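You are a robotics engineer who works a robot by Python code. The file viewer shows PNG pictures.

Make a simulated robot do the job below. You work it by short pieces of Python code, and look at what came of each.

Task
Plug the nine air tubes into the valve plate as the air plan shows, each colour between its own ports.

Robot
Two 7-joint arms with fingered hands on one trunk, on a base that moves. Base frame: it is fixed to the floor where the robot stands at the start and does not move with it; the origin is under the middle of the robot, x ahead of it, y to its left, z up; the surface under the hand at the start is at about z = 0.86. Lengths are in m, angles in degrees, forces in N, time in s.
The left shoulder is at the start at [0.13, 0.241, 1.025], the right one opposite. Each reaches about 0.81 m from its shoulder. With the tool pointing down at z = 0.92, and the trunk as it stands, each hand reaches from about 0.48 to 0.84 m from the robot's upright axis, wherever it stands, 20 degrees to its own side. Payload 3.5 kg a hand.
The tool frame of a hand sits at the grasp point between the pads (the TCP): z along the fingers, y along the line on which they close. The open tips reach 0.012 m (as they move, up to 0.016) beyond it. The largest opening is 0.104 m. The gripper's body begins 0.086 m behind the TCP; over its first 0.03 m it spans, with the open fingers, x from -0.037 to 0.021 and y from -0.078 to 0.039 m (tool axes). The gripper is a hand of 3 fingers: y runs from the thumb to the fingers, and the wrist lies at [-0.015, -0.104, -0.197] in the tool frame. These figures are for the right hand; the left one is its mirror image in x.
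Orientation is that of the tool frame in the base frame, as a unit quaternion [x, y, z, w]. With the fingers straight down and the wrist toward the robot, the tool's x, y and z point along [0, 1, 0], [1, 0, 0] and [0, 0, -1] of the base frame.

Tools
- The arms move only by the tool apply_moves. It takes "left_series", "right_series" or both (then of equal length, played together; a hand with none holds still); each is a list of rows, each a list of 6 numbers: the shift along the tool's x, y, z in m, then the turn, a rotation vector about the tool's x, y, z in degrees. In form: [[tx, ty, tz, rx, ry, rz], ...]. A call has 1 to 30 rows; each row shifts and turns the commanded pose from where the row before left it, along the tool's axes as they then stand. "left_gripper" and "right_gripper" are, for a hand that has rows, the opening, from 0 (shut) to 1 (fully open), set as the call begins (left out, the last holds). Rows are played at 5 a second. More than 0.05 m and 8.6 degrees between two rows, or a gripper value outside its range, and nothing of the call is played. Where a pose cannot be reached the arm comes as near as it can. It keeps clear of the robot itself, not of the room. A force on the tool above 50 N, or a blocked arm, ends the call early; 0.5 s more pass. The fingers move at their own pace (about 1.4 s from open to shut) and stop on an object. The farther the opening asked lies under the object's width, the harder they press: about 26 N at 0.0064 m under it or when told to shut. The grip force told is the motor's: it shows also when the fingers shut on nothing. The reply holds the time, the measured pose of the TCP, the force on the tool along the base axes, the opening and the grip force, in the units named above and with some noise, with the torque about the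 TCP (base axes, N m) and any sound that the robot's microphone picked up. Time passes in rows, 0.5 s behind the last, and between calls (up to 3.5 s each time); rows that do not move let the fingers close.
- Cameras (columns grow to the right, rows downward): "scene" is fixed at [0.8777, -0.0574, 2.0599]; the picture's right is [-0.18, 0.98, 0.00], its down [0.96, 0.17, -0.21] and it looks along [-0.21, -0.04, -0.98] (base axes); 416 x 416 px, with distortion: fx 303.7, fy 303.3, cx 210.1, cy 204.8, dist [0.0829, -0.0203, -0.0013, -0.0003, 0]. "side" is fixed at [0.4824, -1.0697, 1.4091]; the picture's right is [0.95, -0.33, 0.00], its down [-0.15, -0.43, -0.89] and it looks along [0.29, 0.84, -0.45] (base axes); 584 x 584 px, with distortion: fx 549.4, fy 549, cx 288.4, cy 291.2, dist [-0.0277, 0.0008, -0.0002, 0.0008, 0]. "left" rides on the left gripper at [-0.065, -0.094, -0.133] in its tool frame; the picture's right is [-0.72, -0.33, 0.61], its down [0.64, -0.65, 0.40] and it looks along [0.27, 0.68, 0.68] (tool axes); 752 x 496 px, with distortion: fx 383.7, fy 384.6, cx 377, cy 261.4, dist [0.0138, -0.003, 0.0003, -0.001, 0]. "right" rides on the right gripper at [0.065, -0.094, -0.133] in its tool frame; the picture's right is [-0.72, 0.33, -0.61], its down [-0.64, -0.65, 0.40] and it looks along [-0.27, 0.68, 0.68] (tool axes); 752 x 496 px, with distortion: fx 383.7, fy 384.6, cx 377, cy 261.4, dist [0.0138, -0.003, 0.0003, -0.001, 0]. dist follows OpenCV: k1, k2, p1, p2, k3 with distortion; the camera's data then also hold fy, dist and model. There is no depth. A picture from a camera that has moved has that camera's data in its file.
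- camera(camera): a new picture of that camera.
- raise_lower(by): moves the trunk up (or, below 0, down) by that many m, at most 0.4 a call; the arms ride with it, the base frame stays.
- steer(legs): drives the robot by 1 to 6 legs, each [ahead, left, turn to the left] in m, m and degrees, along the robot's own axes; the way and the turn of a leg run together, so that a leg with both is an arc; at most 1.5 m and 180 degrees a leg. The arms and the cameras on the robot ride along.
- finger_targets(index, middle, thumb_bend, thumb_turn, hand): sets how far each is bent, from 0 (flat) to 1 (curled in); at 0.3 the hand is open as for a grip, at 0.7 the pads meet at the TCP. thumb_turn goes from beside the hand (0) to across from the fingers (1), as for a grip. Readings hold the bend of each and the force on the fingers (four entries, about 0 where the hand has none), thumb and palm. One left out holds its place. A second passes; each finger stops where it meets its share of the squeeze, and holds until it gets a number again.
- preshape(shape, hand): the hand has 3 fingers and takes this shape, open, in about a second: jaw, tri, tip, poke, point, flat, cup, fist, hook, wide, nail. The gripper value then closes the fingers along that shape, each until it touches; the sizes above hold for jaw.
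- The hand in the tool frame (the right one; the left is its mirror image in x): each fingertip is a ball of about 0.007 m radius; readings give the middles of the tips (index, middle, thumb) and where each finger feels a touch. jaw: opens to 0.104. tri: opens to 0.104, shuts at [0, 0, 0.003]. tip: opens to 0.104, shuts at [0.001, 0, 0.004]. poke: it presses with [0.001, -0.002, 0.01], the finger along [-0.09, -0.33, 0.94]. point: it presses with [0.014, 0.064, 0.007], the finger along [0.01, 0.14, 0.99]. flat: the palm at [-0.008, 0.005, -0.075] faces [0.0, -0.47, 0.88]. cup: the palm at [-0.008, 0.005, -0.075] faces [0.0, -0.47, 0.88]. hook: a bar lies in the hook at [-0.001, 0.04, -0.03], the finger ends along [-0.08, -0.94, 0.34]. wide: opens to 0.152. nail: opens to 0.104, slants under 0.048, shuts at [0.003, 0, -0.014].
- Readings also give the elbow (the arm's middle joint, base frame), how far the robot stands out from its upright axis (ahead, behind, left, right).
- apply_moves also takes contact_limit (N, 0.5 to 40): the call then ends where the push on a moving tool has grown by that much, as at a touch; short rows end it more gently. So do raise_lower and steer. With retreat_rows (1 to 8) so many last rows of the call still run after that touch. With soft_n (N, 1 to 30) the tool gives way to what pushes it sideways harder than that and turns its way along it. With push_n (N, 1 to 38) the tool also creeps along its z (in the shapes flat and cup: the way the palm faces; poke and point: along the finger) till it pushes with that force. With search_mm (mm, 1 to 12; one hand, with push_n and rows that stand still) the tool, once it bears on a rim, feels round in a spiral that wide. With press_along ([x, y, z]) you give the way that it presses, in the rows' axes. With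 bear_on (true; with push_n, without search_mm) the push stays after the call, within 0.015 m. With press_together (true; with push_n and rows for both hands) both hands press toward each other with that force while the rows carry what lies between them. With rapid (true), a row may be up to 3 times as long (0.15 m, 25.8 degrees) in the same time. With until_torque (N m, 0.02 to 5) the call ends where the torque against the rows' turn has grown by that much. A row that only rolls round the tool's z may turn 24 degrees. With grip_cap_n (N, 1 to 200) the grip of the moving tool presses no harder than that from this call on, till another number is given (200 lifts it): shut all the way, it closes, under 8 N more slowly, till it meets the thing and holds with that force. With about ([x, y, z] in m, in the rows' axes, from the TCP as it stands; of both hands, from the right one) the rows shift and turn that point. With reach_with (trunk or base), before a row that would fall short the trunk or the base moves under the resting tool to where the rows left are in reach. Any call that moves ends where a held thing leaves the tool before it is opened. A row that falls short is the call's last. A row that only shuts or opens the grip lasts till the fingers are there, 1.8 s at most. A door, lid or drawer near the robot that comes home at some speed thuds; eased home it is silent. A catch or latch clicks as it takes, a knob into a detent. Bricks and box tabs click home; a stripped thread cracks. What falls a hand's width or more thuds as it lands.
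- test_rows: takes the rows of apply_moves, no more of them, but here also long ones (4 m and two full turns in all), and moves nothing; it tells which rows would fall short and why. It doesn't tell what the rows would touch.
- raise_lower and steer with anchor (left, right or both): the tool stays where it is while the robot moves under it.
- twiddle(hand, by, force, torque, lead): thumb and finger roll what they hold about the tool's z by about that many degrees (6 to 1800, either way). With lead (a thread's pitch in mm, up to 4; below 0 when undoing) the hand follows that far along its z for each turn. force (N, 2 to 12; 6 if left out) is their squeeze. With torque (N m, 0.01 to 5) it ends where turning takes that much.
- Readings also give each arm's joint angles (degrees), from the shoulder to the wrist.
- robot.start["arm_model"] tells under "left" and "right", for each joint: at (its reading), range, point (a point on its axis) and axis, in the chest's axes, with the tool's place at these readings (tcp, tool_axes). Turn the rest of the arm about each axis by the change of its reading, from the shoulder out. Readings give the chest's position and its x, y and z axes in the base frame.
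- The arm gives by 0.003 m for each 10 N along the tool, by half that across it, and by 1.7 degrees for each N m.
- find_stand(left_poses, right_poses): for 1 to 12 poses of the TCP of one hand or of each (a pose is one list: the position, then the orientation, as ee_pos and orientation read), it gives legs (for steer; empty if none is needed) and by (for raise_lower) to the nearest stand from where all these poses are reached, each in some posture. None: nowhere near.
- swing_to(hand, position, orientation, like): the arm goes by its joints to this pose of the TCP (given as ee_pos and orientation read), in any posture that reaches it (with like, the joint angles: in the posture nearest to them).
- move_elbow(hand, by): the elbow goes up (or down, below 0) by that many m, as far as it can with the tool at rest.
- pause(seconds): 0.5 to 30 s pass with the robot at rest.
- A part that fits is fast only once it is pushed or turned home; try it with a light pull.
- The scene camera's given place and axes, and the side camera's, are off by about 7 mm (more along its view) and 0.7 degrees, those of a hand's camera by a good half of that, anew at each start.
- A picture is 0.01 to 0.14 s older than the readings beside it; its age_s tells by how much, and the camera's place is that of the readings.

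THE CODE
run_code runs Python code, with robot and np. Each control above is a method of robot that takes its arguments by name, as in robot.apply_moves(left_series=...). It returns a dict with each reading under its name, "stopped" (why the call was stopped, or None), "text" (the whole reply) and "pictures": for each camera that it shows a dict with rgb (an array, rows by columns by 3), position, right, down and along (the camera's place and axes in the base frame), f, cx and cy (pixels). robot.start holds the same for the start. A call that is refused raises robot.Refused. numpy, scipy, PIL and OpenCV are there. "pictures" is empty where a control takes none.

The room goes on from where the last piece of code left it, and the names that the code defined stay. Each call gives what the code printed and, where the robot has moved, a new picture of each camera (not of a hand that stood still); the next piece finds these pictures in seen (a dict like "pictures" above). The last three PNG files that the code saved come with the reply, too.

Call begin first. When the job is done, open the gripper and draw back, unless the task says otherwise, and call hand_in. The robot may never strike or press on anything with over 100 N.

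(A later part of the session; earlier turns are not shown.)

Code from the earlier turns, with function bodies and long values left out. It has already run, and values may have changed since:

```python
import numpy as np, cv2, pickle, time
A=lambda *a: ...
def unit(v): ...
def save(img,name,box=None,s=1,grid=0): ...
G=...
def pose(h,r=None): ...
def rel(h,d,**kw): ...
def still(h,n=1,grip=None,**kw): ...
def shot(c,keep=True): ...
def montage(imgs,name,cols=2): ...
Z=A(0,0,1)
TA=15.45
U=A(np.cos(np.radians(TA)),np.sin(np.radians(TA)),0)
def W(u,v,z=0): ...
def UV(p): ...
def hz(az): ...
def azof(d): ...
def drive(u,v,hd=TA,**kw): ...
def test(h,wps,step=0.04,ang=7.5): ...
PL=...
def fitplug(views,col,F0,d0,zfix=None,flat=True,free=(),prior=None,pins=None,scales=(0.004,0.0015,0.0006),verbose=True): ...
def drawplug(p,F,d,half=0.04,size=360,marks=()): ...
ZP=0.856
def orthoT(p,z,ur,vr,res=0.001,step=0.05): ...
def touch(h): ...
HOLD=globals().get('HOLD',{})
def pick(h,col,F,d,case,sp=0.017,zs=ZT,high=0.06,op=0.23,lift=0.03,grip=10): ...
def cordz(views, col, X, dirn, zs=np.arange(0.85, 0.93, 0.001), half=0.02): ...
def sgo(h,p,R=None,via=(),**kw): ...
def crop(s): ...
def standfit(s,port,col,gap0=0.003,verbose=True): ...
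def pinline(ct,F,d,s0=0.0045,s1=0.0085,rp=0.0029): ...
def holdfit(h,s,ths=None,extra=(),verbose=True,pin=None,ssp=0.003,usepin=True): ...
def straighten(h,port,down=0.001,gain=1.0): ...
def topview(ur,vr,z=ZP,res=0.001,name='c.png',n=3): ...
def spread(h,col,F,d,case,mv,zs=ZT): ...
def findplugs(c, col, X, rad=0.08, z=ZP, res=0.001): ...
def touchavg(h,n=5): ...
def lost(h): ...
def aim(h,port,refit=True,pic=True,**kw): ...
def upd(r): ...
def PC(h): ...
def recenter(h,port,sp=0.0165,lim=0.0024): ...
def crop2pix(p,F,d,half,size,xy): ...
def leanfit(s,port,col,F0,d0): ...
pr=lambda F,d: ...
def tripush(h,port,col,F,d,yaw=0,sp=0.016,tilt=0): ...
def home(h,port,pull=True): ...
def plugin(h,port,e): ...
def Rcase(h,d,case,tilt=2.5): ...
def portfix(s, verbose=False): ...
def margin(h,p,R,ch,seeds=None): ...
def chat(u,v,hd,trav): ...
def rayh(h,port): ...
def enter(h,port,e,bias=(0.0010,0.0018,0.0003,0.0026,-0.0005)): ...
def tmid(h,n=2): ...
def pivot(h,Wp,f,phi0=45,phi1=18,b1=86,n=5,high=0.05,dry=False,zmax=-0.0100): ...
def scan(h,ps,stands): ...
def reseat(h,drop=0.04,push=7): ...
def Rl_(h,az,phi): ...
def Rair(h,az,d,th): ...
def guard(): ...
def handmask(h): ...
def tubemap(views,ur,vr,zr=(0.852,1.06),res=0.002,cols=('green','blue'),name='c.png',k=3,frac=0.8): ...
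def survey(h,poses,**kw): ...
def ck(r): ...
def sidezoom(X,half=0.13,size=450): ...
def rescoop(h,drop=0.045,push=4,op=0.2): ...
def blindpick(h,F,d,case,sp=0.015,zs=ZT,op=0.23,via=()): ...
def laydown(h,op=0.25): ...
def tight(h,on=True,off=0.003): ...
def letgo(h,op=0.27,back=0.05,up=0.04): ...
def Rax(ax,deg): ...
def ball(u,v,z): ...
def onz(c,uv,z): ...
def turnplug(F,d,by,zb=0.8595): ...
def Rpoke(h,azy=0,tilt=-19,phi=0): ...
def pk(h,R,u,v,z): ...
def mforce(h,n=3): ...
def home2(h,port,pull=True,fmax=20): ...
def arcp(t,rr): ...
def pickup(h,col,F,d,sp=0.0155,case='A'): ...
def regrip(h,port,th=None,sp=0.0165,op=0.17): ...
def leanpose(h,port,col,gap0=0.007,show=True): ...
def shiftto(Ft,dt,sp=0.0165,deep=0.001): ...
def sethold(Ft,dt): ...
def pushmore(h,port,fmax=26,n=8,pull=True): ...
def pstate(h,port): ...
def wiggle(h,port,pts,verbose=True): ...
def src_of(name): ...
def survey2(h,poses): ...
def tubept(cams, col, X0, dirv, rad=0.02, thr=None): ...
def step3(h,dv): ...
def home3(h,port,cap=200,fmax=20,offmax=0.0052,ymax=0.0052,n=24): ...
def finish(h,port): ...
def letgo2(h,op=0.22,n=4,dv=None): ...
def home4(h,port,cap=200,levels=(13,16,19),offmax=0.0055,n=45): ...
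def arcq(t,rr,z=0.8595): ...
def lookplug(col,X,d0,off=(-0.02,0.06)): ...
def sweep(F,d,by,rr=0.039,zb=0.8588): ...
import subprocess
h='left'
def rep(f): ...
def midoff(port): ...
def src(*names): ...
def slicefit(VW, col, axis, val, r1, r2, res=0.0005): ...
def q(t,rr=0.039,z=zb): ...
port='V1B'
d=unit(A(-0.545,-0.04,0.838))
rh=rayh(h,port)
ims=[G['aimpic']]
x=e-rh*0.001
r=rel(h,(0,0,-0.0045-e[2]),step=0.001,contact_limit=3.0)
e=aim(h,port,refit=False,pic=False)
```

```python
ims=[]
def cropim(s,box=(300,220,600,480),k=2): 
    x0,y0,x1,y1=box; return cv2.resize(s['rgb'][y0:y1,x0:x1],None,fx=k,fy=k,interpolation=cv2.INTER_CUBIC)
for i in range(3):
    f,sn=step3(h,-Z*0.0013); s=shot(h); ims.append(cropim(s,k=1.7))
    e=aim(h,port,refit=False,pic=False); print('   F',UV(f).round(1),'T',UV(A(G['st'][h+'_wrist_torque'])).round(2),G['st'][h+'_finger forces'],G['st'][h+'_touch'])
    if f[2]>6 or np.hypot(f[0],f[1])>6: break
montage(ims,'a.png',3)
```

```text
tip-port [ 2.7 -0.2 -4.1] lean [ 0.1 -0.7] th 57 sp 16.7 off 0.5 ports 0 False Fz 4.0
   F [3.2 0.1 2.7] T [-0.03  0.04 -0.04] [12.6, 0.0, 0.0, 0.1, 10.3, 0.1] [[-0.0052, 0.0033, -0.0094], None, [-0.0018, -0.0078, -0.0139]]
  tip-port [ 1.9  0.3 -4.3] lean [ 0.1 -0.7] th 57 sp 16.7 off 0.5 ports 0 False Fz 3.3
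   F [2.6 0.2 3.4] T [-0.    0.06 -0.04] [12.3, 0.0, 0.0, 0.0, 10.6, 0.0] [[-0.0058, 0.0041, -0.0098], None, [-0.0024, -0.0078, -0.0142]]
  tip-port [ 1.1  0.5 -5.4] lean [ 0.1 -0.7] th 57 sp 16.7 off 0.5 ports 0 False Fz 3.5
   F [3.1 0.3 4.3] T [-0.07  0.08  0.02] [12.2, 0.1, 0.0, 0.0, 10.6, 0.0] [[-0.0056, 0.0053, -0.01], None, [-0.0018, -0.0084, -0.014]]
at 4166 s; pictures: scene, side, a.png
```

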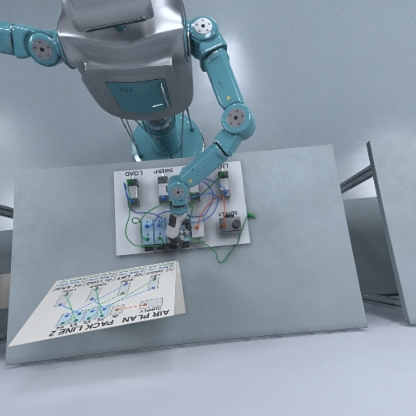

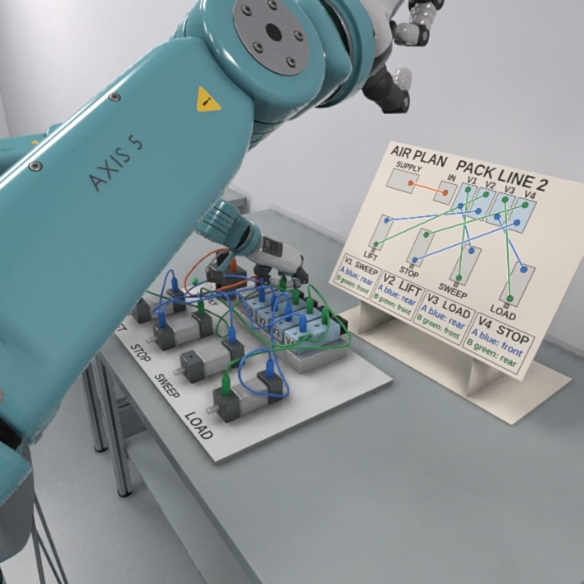

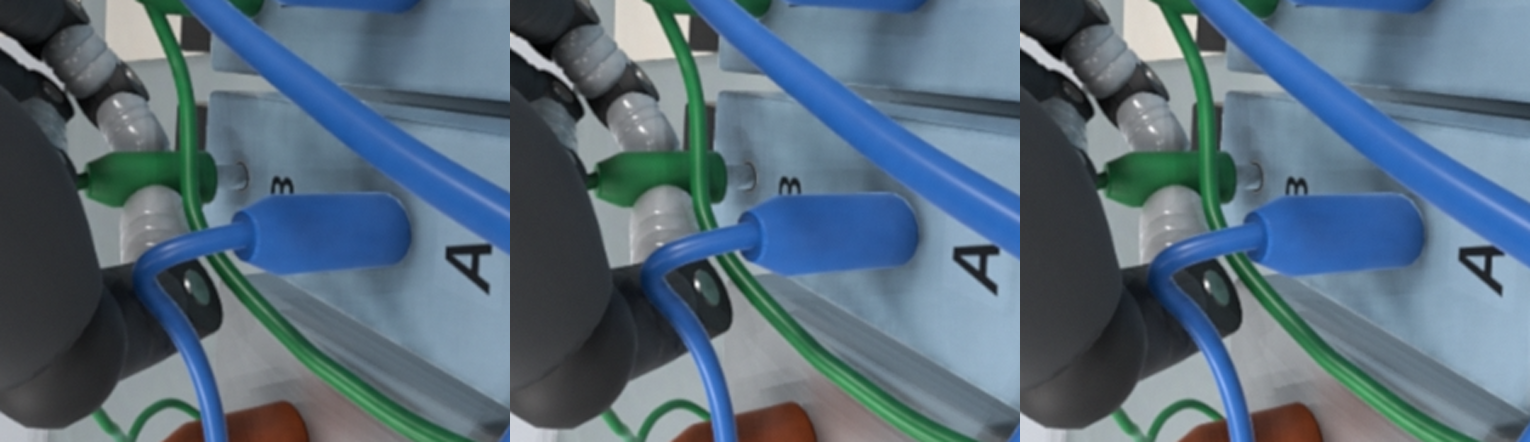

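```python
ims=[]
for i in range(3):
    f,sn=step3(h,-Z*0.0013); s=shot(h); ims.append(cropim(s,(330,270,470,380),3.6))
    e=aim(h,port,refit=False,pic=False); print('   F',UV(f).round(1),'T',UV(A(G['st'][h+'_wrist_torque'])).round(2),G['st'][h+'_finger forces'],G['st'][h+'_touch'])
    if f[2]>7.5 or np.hypot(f[0],f[1])>6: break
montage(ims,'a.png',3)
```

```text
tip-port [ 1.1  0.4 -5.8] lean [ 0.1 -0.7] th 57 sp 16.7 off 0.5 ports 0 False Fz 3.8
   F [3.2 0.5 5.4] T [-0.01  0.1   0.01] [12.5, 0.0, 0.1, 0.0, 10.6, 0.0] [[-0.0061, 0.0049, -0.0099], None, [-0.0017, -0.0076, -0.0142]]
  tip-port [ 1.8  0.4 -6.4] lean [ 0.2 -0.7] th 57 sp 16.7 off 0.5 ports 0 False Fz 6.1
   F [3.  0.1 5.7] T [-0.04  0.09 -0.04] [12.4, 0.1, 0.0, 0.1, 10.7, 0.0] [[-0.0047, 0.0058, -0.0094], None, [-0.0023, -0.0078, -0.0144]]
  tip-port [ 1.7  0.  -7.7] lean [ 0.2 -0.8] th 57 sp 16.7 off 0.5 ports 0 False Fz 7.4
   F [ 3.5 -0.4  6.5] T [-0.07  0.13  0.  ] [12.9, 0.1, 0.1, 0.1, 10.6, 0.1] [[-0.0046, 0.0046, -0.0097], None, [-0.0022, -0.0082, -0.0134]]
at 4169 s; pictures: scene, side, a.png
```

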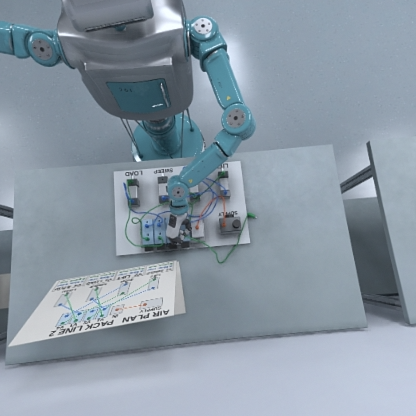

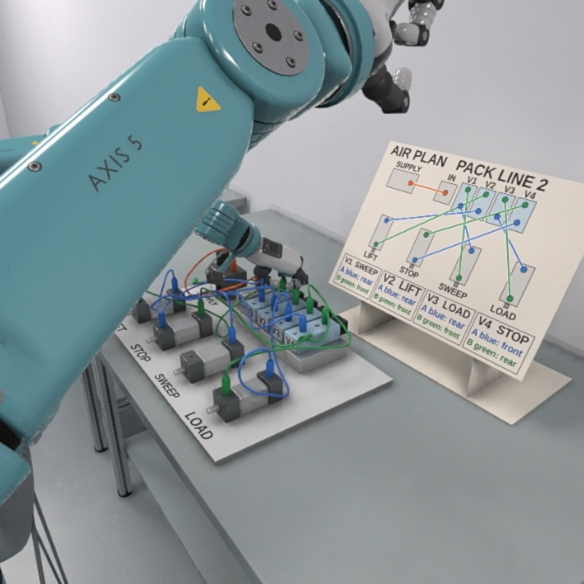

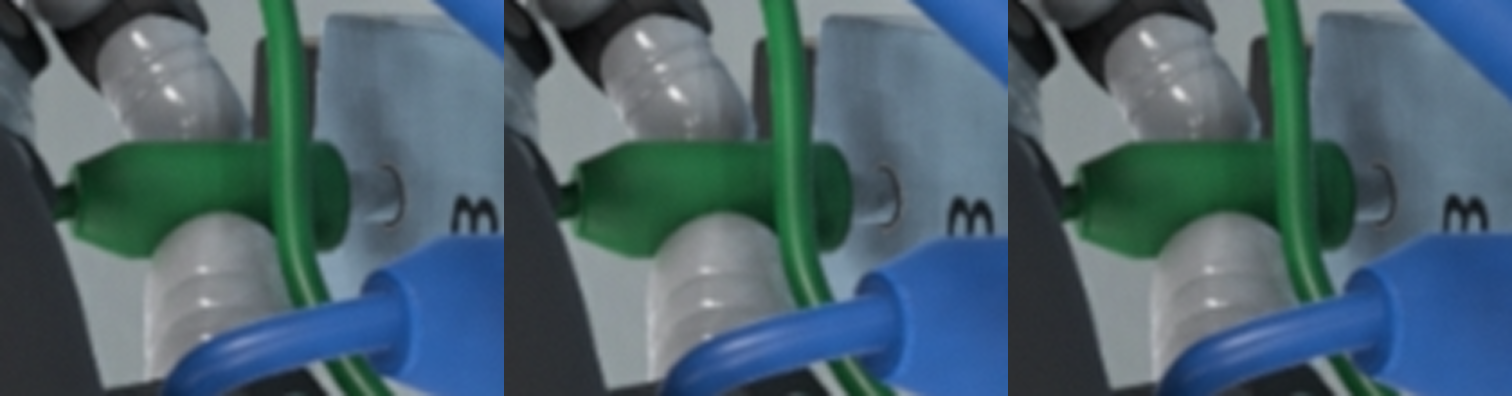

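```python
gap,dw,sp,off=pstate(h,port); print(gap,np.degrees(UV(dw)[:2]),sp,off)
sn=home4(h,port); print(sn)
```

```text
0.005389119717756796 [ 0.5676 -0.3479] 0.015586301080705203 0.00015736348218896038
  >> heard: snap
  Fz 12.5 Fy -0.2 Fx 0.6 gap 5.0 lean [ 2. -0.] sp 14.2 off 0.3 g 26 ty 0.0
  Fz 12.4 Fy 1.2 Fx 1.6 gap 5.0 lean [ 3. -0.] sp 14.2 off 0.3 g 26 ty -0.8
  Fz 11.4 Fy 3.2 Fx 1.8 gap 4.7 lean [ 2. -0.] sp 14.1 off 0.2 g 27 ty -1.6
  Fz 12.3 Fy 2.0 Fx 1.4 gap 3.9 lean [ 2. -1.] sp 14.1 off 0.2 g 27 ty -1.6
  Fz 11.5 Fy 4.8 Fx 1.5 gap 3.9 lean [ 2. -1.] sp 14.1 off 0.2 g 28 ty -2.4
  Fz 12.6 Fy 4.8 Fx 1.7 gap 4.1 lean [ 2. -1.] sp 13.8 off 0.2 g 29 ty -2.4
  Fz 12.4 Fy 5.1 Fx 2.1 gap 4.0 lean [ 2. -1.] sp 13.9 off 0.1 g 29 ty -3.2
  Fz 12.9 Fy 7.1 Fx 2.4 gap 3.7 lean [ 3. -2.] sp 13.9 off 0.1 g 30 ty -4.0
  Fz 12.4 Fy 6.3 Fx 1.2 gap 3.7 lean [ 1. -2.] sp 13.8 off 0.2 g 30 ty -4.0
  Fz 13.6 Fy 7.6 Fx 1.6 gap 3.5 lean [ 3. -2.] sp 13.8 off 0.2 g 31 ty -4.0
  Fz 15.6 Fy 5.0 Fx 1.3 gap 3.1 lean [ 3. -2.] sp 13.5 off 0.3 g 31 ty -4.0
  Fz 15.5 Fy 4.9 Fx 1.8 gap 3.1 lean [ 3. -1.] sp 13.5 off 0.3 g 30 ty -3.2
  Fz 14.2 Fy 2.3 Fx 0.7 gap 2.6 lean [ 3. -1.] sp 13.6 off 0.3 g 30 ty -2.4
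  Fz 13.4 Fy 2.1 Fx 0.4 gap 0.4 lean [ 3. -2.] sp 13.6 off 0.3 g 29 ty -2.4
True
at 4186 s; pictures: scene, left, side, b.png
```

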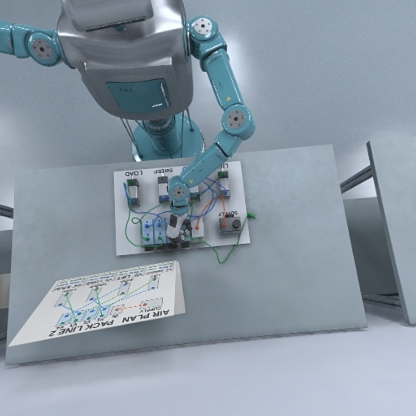

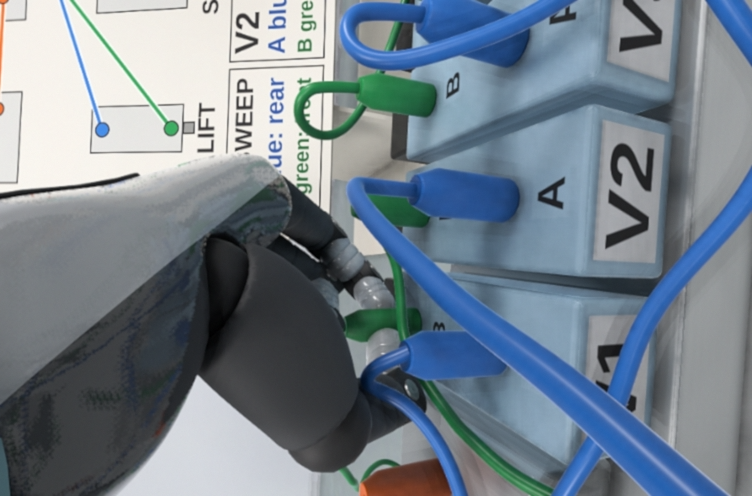

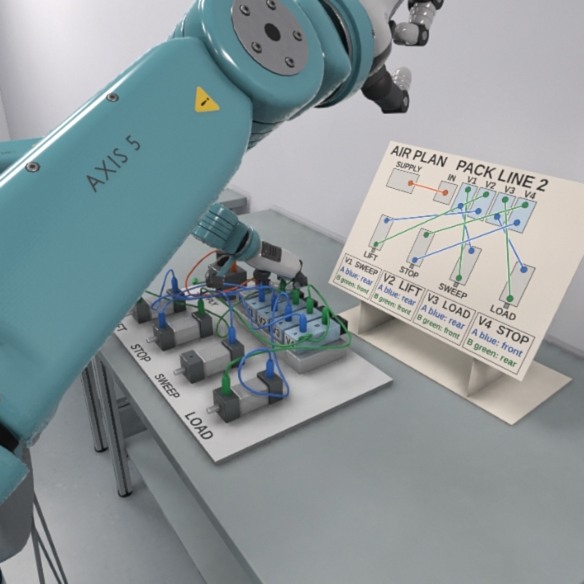

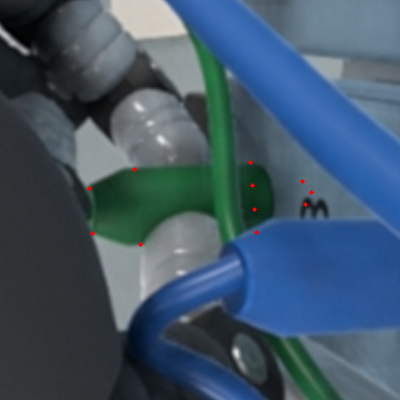

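```python
for k in range(14):
    f=A(G['st'][h+'_mean force']); dv=np.zeros(3); dv[2]=0.002 if f[2]>4 else 0.001
    dv+=np.clip((f-U*1.5)*A(1,1,0)*0.0002,-0.001,0.001)
    f,_=step3(h,dv); print(UV(f).round(1),UV(pose(h)[0]).round(4))
    if f[2]<-1.0: break
s=shot(h); F,d,c,pp,RR=standfit(s,port,'green',0.0); save(drawplug(c,F,d,0.035,400),'a.png'); save(cropim(s,(330,270,470,380),3.6),'b.png')
f,_=step3(h,-Z*0.0012); print(f)
```

```text
[ 2.7 -0.7  9.4] [ 0.7209 -0.3614  0.9233]
[ 0.7 -1.7  6.8] [ 0.721  -0.3614  0.9234]
[ 1.  -2.2  3.7] [ 0.721  -0.3613  0.9236]
[ 3.6 -1.9  1.8] [ 0.7208 -0.3614  0.9237]
[ 2.1 -1.7  0.8] [ 0.7209 -0.3614  0.9238]
[ 1.9 -1.8 -1.2] [ 0.7209 -0.3631  0.9248]
  standing: gap 1.3 mm xy [ 0.  -0.3] lean [ 3.  -1.3]
[ 3.2  -0.43  1.3 ]
at 4192 s; pictures: scene, side, a.png, b.png
```

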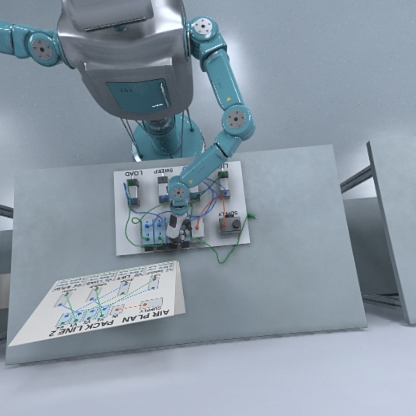

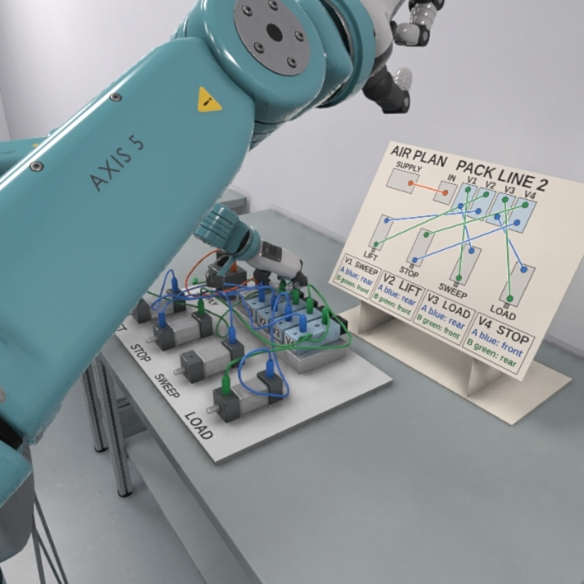

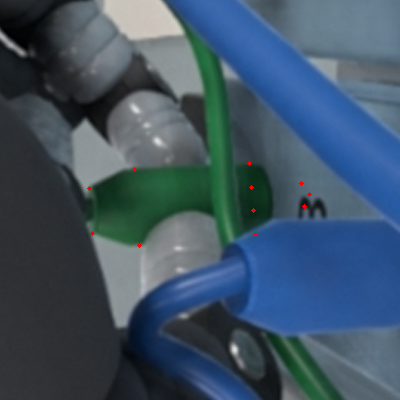

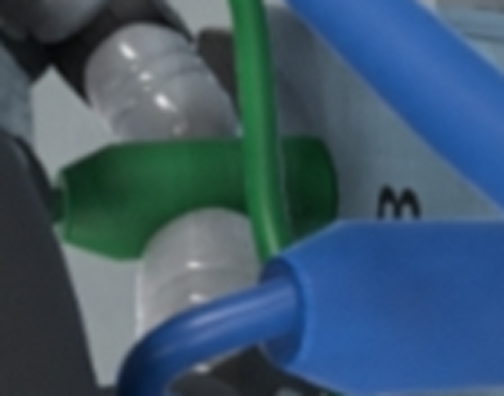

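```python
tight(h,False)
still(h,3,grip=0.16); print(mforce(h)[0]); ims=[]
for k in range(4):
    f,_=step3(h,Z*0.006); f,_=step3(h,Z*0.004); s=shot(h); ims.append(s['rgb']); print(UV(pose(h)[0]).round(3),UV(f).round(1))
    if f[2]<-1.2: break
HOLD.pop(h,None); montage(ims,'a.png',2)
```

```text
[-4.45 -0.42  6.8 ]
[ 0.72  -0.36   0.934] [-1.4 -0.8 -0.4]
[ 0.72  -0.361  0.943] [ 0.2 -0.5  0.4]
[ 0.722 -0.362  0.956] [-0.1  0.1  0. ]
[ 0.721 -0.361  0.964] [-0.2 -0.2 -0.1]
at 4202 s; pictures: scene, left, side, a.png
```

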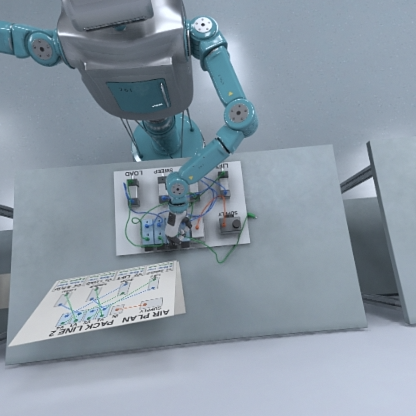

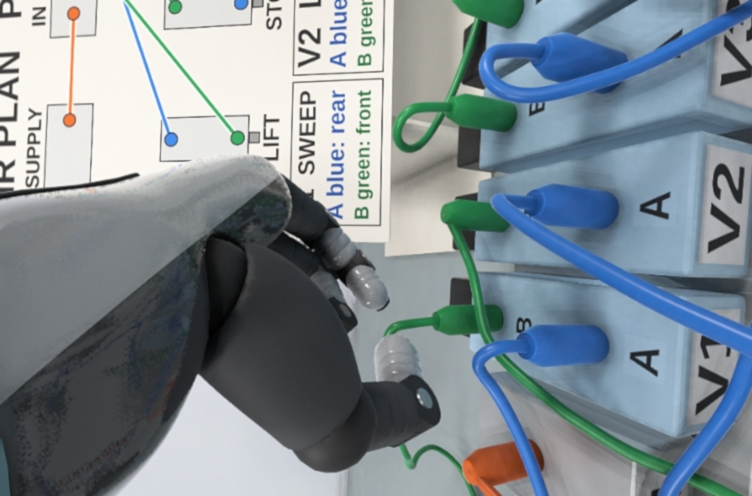

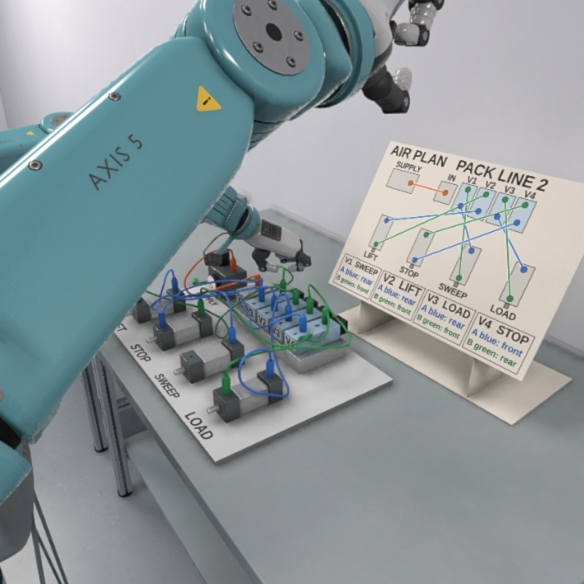

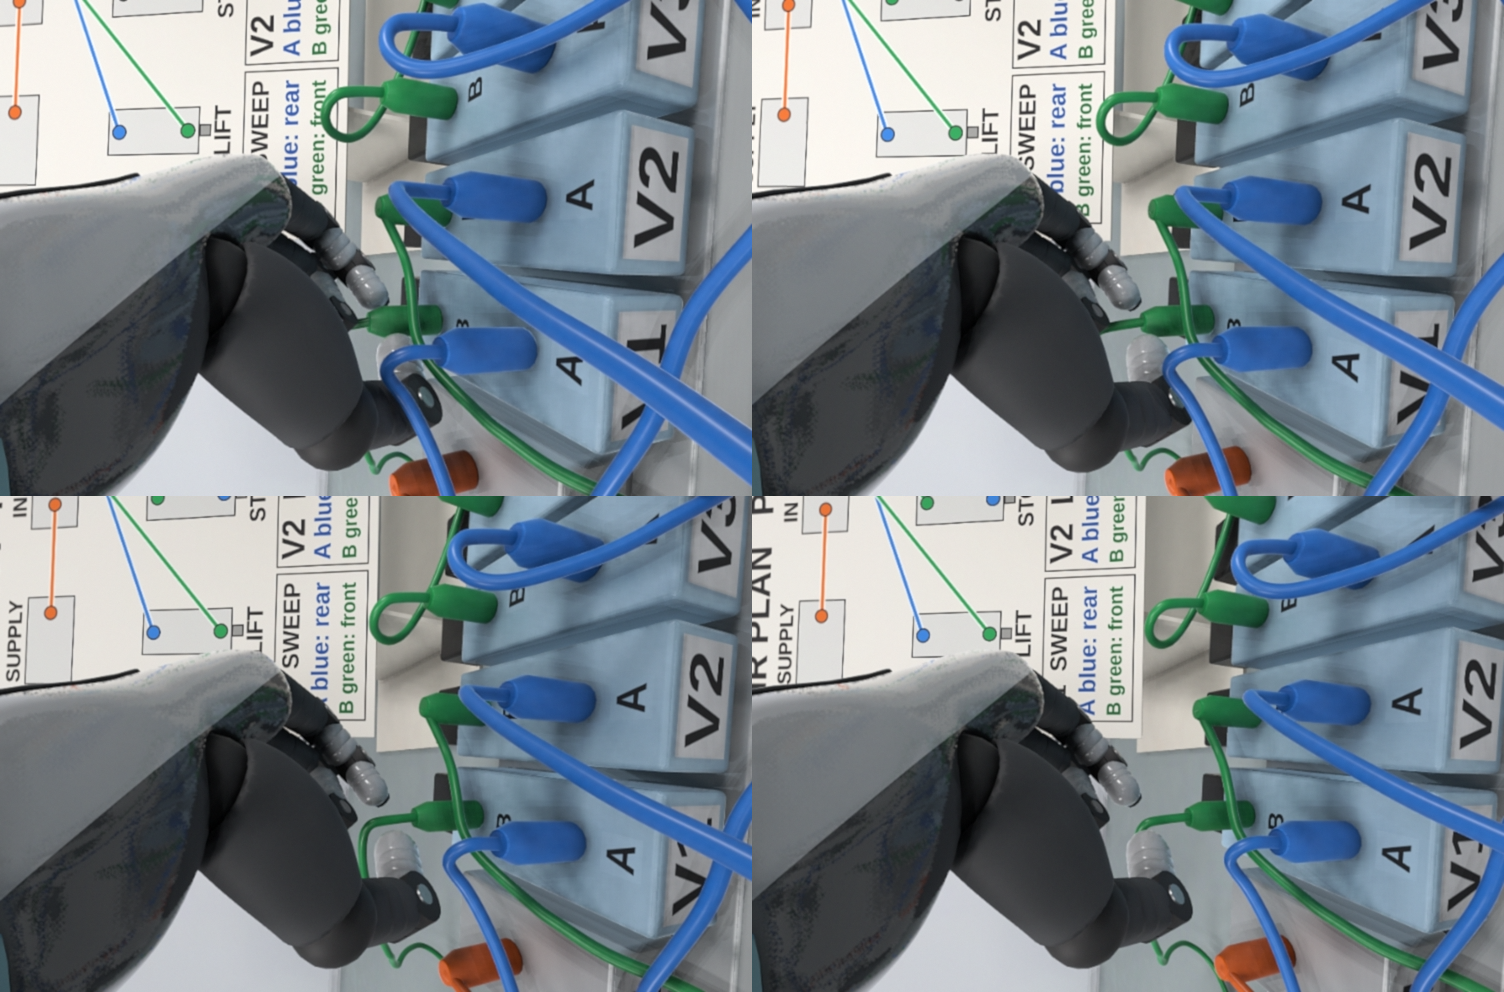

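```python
r=rel(h,Z*0.04,step=0.005,contact_limit=2.5); print(r['stopped'],mforce(h)[0])
r=rel(h,Z*0.06,step=0.01,contact_limit=2.5); print(r['stopped'],mforce(h)[0])
sgo(h,W(0.62,-0.20,1.10),Rl_(h,-100,20),step=0.025)
drive(0.06,-0.32,anchor='left')
VW=survey2(h,[(0.65,-0.06,1.04,-90,10),(0.68,-0.02,1.02,-130,10)])
for i,c in enumerate(VW[-2:]): save(c['rgb'],'ab'[i]+'.png')
p=topview((0.50,0.90),(-0.45,0.15),res=0.0008)
```

```text
None [-0.08 -0.42 -0.03]
None [0.2  0.07 0.13]
base [ 0.0598 -0.3185] 15.4
at 4219 s; pictures: scene, right, left, side, a.png, b.png, c.png
```

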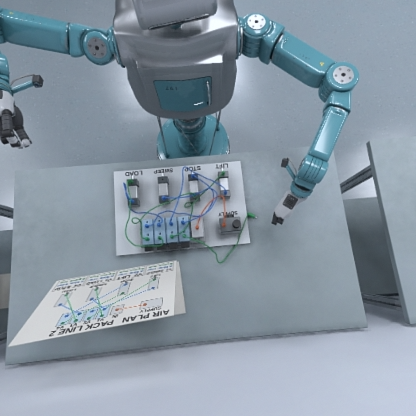

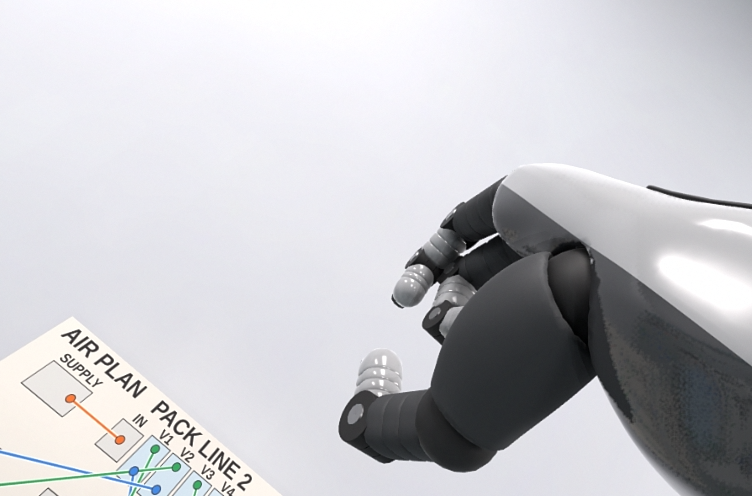

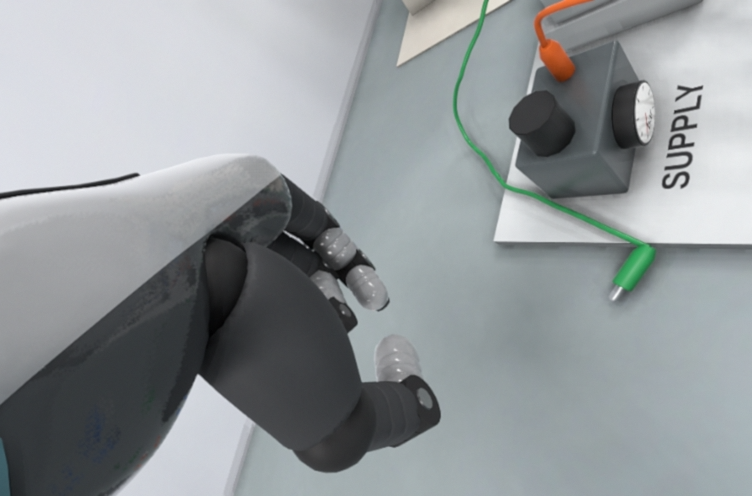

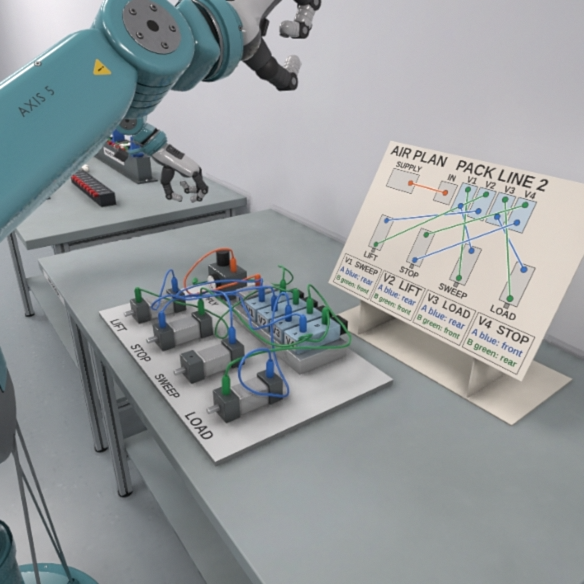

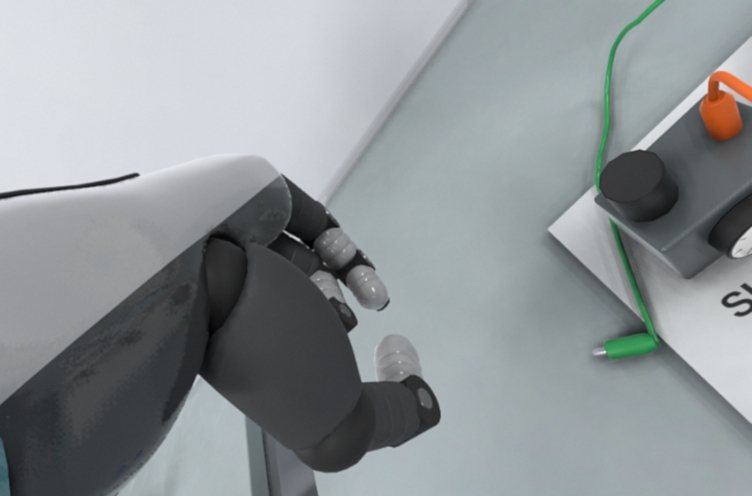

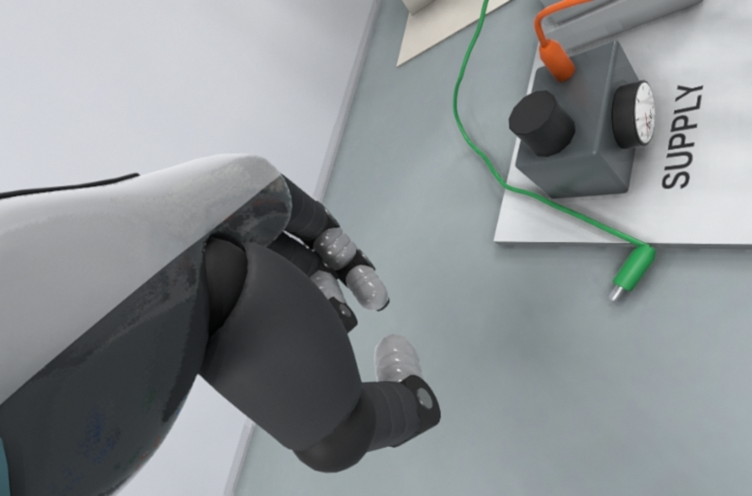

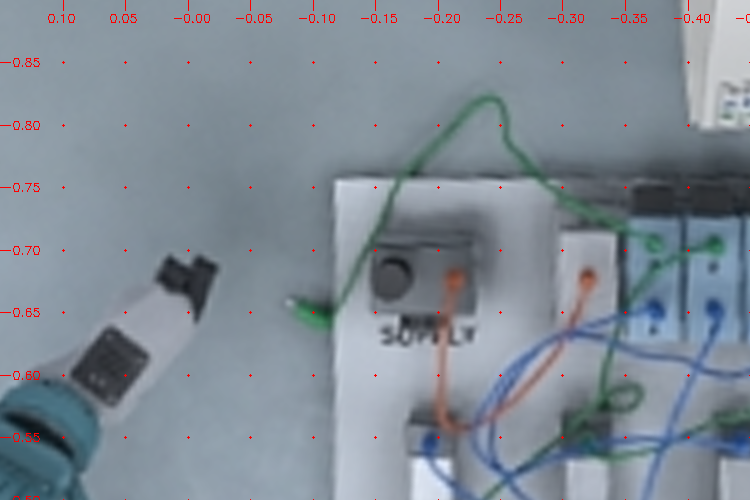

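```python
import dis,io
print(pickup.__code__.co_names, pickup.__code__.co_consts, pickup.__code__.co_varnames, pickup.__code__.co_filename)
print(subprocess.run("grep -h -n \"case\" lib*.py | cut -c1-260 | head -20",shell=True,capture_output=True,text=True).stdout)
r=fitplug(VW,'green',W(0.655,-0.085,ZP),hz(TA+65),zfix=ZP,scales=(0.003,0.0015,0.0007),verbose=False); F,d=r
print(UV(F),(azof(d)-TA),UV(F-d*0.03))
save(orthoT(VW[-1],ZP,(0.58,0.76),(-0.17,-0.02),0.0003,0.02),'a.png')
```

```text
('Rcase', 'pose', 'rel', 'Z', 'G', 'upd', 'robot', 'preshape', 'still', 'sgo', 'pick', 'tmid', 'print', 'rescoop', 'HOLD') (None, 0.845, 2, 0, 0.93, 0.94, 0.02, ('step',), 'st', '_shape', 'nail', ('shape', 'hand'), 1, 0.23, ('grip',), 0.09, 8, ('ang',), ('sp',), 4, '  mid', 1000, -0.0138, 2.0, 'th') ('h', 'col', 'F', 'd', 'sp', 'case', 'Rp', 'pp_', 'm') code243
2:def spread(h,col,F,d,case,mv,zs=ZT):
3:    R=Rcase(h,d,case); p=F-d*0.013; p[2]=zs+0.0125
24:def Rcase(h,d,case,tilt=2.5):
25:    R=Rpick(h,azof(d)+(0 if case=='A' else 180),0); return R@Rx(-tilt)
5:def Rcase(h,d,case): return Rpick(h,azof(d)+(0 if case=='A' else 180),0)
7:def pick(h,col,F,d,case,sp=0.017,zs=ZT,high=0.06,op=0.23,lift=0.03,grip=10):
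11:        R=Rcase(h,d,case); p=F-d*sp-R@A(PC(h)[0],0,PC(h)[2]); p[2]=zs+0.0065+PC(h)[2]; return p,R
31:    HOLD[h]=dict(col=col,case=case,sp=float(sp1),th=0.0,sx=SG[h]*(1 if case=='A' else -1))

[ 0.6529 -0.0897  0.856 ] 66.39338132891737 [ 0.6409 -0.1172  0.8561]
at 4219 s; pictures: a.png
```

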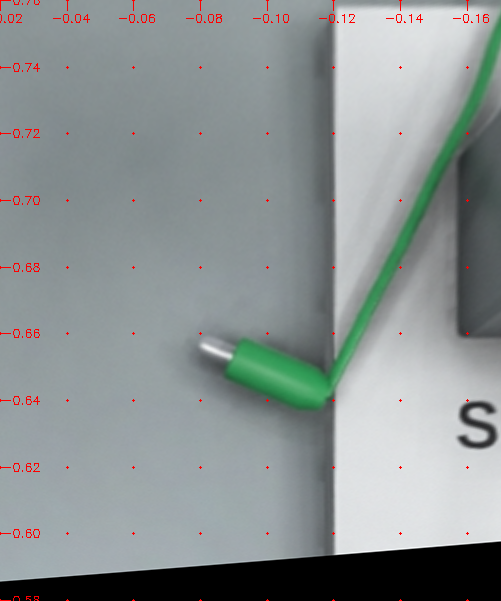

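```python
R=Rl_(h,-90,-8); tipo=R@A(-0.001,-0.002,0.003)
sgo(h,W(0.66,-0.04,0.97),R,step=0.02)
upd(robot.preshape(shape='poke',hand=h))
sweep(F,d,27)
L,im=lookplug('green',W(0.64,-0.095,ZP),d,off=(-0.02,0.07)); save(im,'a.png')
```

```text
plug green [ 0.6396 -0.0887] az rel 98 score 122
at 4232 s; pictures: scene, left, side, a.png
```

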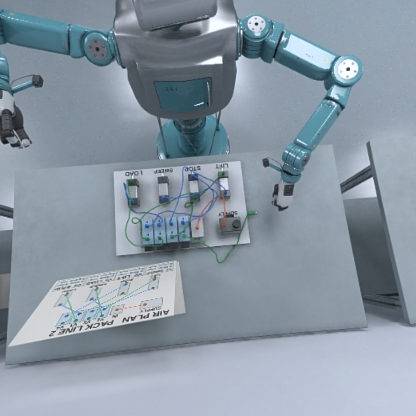

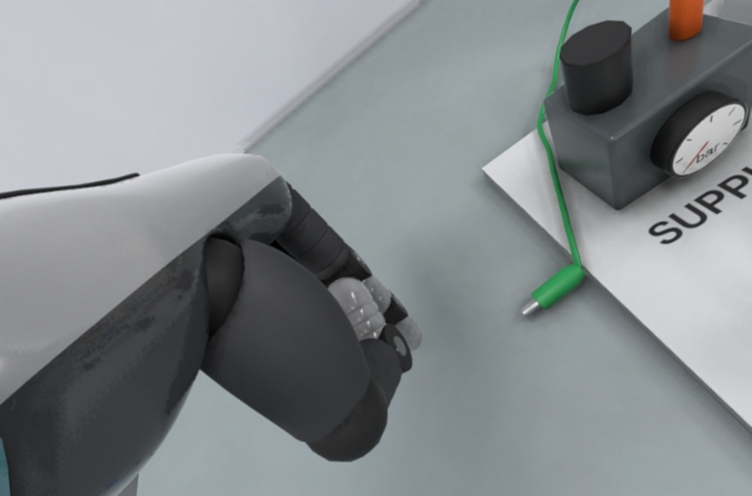

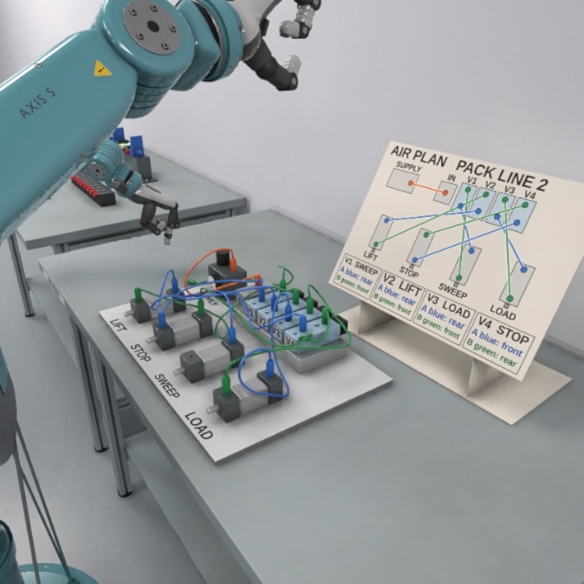

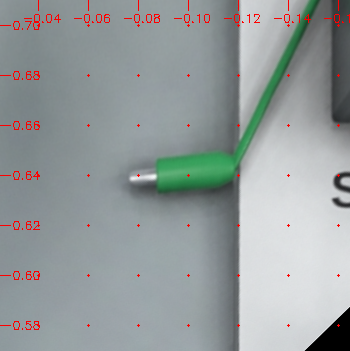

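```python
src('pick','rescoop','Rpick')
F,d=L[0]
Rp=Rcase(h,d,'B'); print(UV(Rp[:,0]),UV(Rp[:,1]))
for az in (-82,-50,-30,-10):
    print(az,test(h,[(W(0.63,-0.03,0.90),Rl_(h,az,0)),(W(0.63,-0.03,0.845),Rl_(h,az,0))])[:200])
```

```text
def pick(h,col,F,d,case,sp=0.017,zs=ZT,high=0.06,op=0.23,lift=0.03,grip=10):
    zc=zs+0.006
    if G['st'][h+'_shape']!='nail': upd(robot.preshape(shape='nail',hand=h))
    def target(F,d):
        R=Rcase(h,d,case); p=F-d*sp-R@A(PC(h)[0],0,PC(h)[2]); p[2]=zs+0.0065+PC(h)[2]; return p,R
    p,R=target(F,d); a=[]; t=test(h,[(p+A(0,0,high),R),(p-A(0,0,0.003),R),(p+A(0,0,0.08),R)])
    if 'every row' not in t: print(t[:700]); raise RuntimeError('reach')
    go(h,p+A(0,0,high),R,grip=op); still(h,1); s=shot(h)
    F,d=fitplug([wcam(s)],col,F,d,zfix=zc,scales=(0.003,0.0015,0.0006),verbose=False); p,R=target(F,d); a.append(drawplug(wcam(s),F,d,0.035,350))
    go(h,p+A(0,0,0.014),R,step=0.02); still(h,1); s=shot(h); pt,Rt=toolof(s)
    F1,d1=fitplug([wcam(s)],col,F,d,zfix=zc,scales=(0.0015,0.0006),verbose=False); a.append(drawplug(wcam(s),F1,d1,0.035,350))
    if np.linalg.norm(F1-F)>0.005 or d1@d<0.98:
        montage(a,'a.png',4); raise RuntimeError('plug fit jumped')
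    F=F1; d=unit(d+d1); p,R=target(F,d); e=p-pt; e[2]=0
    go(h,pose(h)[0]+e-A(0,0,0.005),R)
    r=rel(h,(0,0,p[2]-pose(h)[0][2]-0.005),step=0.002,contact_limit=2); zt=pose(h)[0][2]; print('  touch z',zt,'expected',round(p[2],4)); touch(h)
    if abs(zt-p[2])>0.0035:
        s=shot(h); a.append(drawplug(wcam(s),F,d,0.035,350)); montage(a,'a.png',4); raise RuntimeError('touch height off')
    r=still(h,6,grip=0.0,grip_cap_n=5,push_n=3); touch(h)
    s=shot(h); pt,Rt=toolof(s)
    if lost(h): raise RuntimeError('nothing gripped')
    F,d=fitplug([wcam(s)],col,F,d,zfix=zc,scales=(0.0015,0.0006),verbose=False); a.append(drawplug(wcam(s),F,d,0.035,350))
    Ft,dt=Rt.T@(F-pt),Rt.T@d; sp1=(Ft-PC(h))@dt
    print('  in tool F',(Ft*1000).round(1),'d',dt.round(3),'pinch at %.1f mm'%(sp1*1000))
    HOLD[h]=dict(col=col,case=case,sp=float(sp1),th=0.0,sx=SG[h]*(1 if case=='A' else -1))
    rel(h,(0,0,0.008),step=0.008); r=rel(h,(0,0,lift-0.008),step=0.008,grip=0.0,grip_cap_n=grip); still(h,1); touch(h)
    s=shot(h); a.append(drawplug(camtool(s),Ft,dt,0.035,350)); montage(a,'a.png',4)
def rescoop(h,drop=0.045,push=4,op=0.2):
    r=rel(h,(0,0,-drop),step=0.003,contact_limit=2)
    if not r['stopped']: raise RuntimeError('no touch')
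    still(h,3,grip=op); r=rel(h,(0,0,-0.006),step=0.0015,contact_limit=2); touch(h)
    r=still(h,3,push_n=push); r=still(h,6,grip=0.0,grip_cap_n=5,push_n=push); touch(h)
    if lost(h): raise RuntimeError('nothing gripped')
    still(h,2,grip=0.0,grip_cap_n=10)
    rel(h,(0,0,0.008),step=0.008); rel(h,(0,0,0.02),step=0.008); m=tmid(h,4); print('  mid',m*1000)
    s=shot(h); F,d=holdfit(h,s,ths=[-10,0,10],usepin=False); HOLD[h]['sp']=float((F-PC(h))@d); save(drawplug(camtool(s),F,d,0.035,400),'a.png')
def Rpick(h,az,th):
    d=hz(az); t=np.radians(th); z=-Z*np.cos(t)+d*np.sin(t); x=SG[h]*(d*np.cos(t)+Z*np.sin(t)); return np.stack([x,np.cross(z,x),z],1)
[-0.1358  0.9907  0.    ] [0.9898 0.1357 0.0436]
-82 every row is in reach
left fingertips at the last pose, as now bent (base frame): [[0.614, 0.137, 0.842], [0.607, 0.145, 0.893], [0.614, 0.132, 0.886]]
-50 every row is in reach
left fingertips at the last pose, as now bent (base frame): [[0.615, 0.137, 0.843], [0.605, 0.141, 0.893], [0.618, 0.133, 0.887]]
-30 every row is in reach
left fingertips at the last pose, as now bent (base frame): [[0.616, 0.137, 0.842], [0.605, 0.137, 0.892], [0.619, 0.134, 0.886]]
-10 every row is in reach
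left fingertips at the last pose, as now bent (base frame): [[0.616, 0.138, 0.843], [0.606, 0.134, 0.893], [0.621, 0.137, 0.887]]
at 4232 s; pictures: scene, side
```

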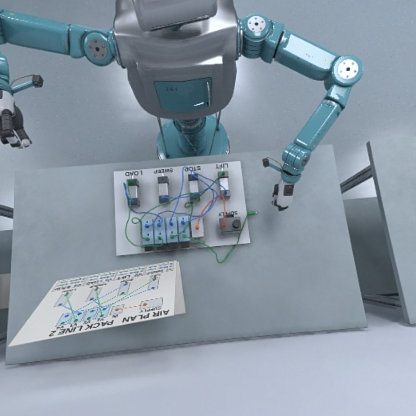

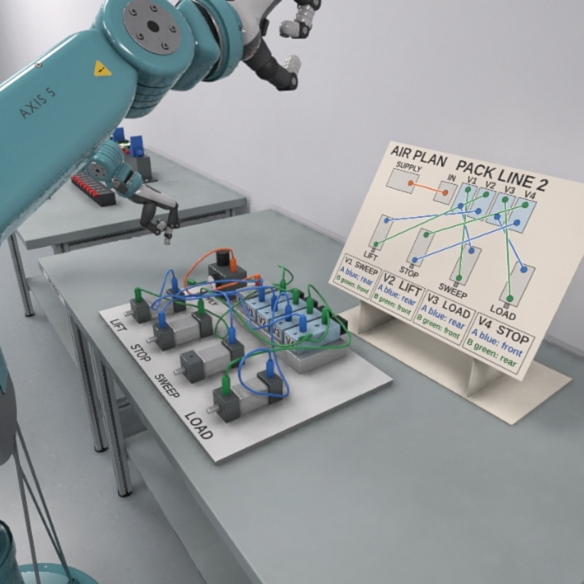

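```python
upd(robot.preshape(shape='nail',hand=h)); still(h,1,grip=0.23)
pick(h,'green',F,d,'B',sp=0.0105,lift=0.016)
print(UV(pose(h)[0]),tmid(h,2)*1000)
```

```text
(touch)
  touch z 0.8427 expected 0.842
  w 0.0234 ff [0.0, 0.0, 0.0, 0.0, 1.0] F [0.0, 0.7, 0.9] tips [[-1.9, 18.8, -14.1], [-2.2, -20.2, -15.5]] touch [None, None, [-1.3, -20.9, -6.7]]
  w 0.0075 ff [7.9, 0.0, 0.0, 0.1, 6.3] F [-0.3, 0.9, 3.2] tips [[-2.8, 10.1, -13.1], [-2.7, -13.4, -15.2]] touch [[-4.5, 4.6, -11.7], None, [-3.0, -8.3, -13.3]]
  in tool F [  6.4  -3.1 -13.9] d [ 0.989 -0.149 -0.009] pinch at 9.4 mm
  w 0.0056 ff [9.6, 0.0, 0.0, 0.1, 9.5] F [0.1, 0.4, -0.3] tips [[-4.0, 9.2, -12.6], [-2.7, -13.4, -15.2]] touch [[-3.7, 5.0, -12.9], None, [-3.5, -8.0, -14.2]]
[ 0.6381 -0.0939  0.8579] [ -3.125  -1.6   -13.825]
at 4245 s; pictures: scene, left, side, a.png
```

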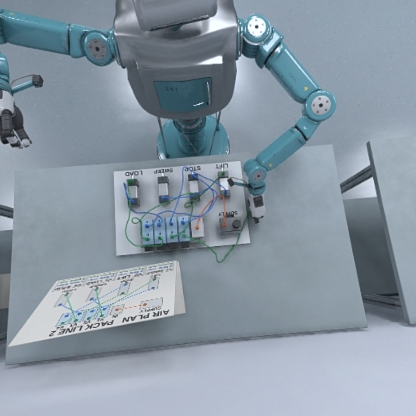

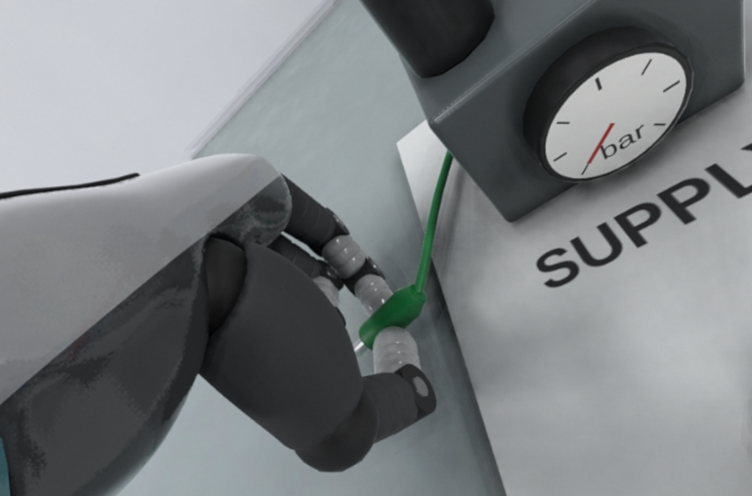

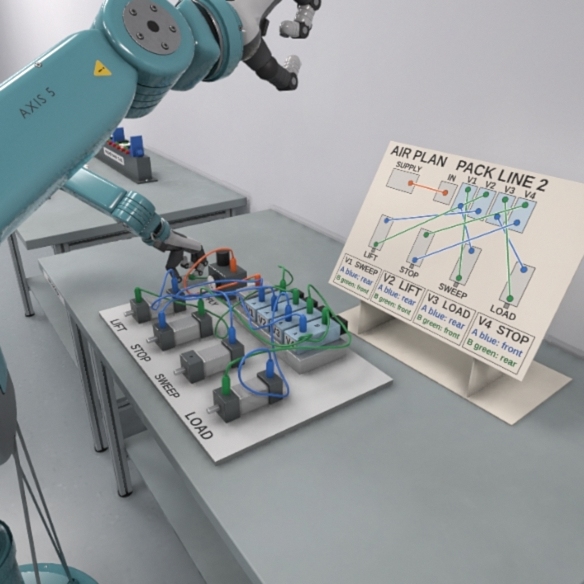

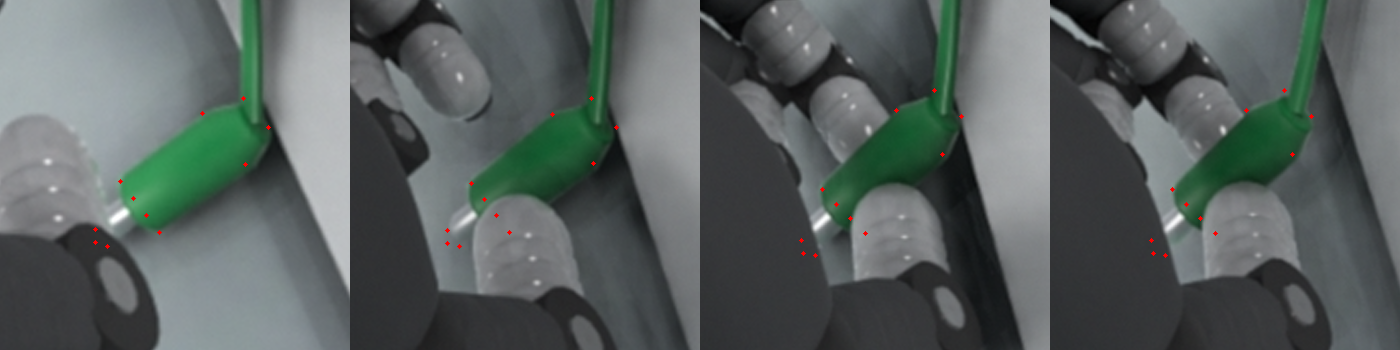

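```python
r=sgo(h,W(0.635,-0.06,0.865),Rl_(h,-70,0),step=0.005,ang=4,contact_limit=2.0); print(r['stopped'],mforce(h)[0])
r=sgo(h,W(0.62,-0.04,0.865),Rl_(h,-8,0),step=0.005,ang=5,contact_limit=2.0); print(r['stopped'],mforce(h)[0],lost(h))
p=topview((0.50,0.90),(-0.45,0.15),res=0.0008)
```

```text
None [-0.27 -0.23  0.  ]
None [-0.02  0.02  0.14] False
at 4252 s; pictures: scene, left, side, c.png
```

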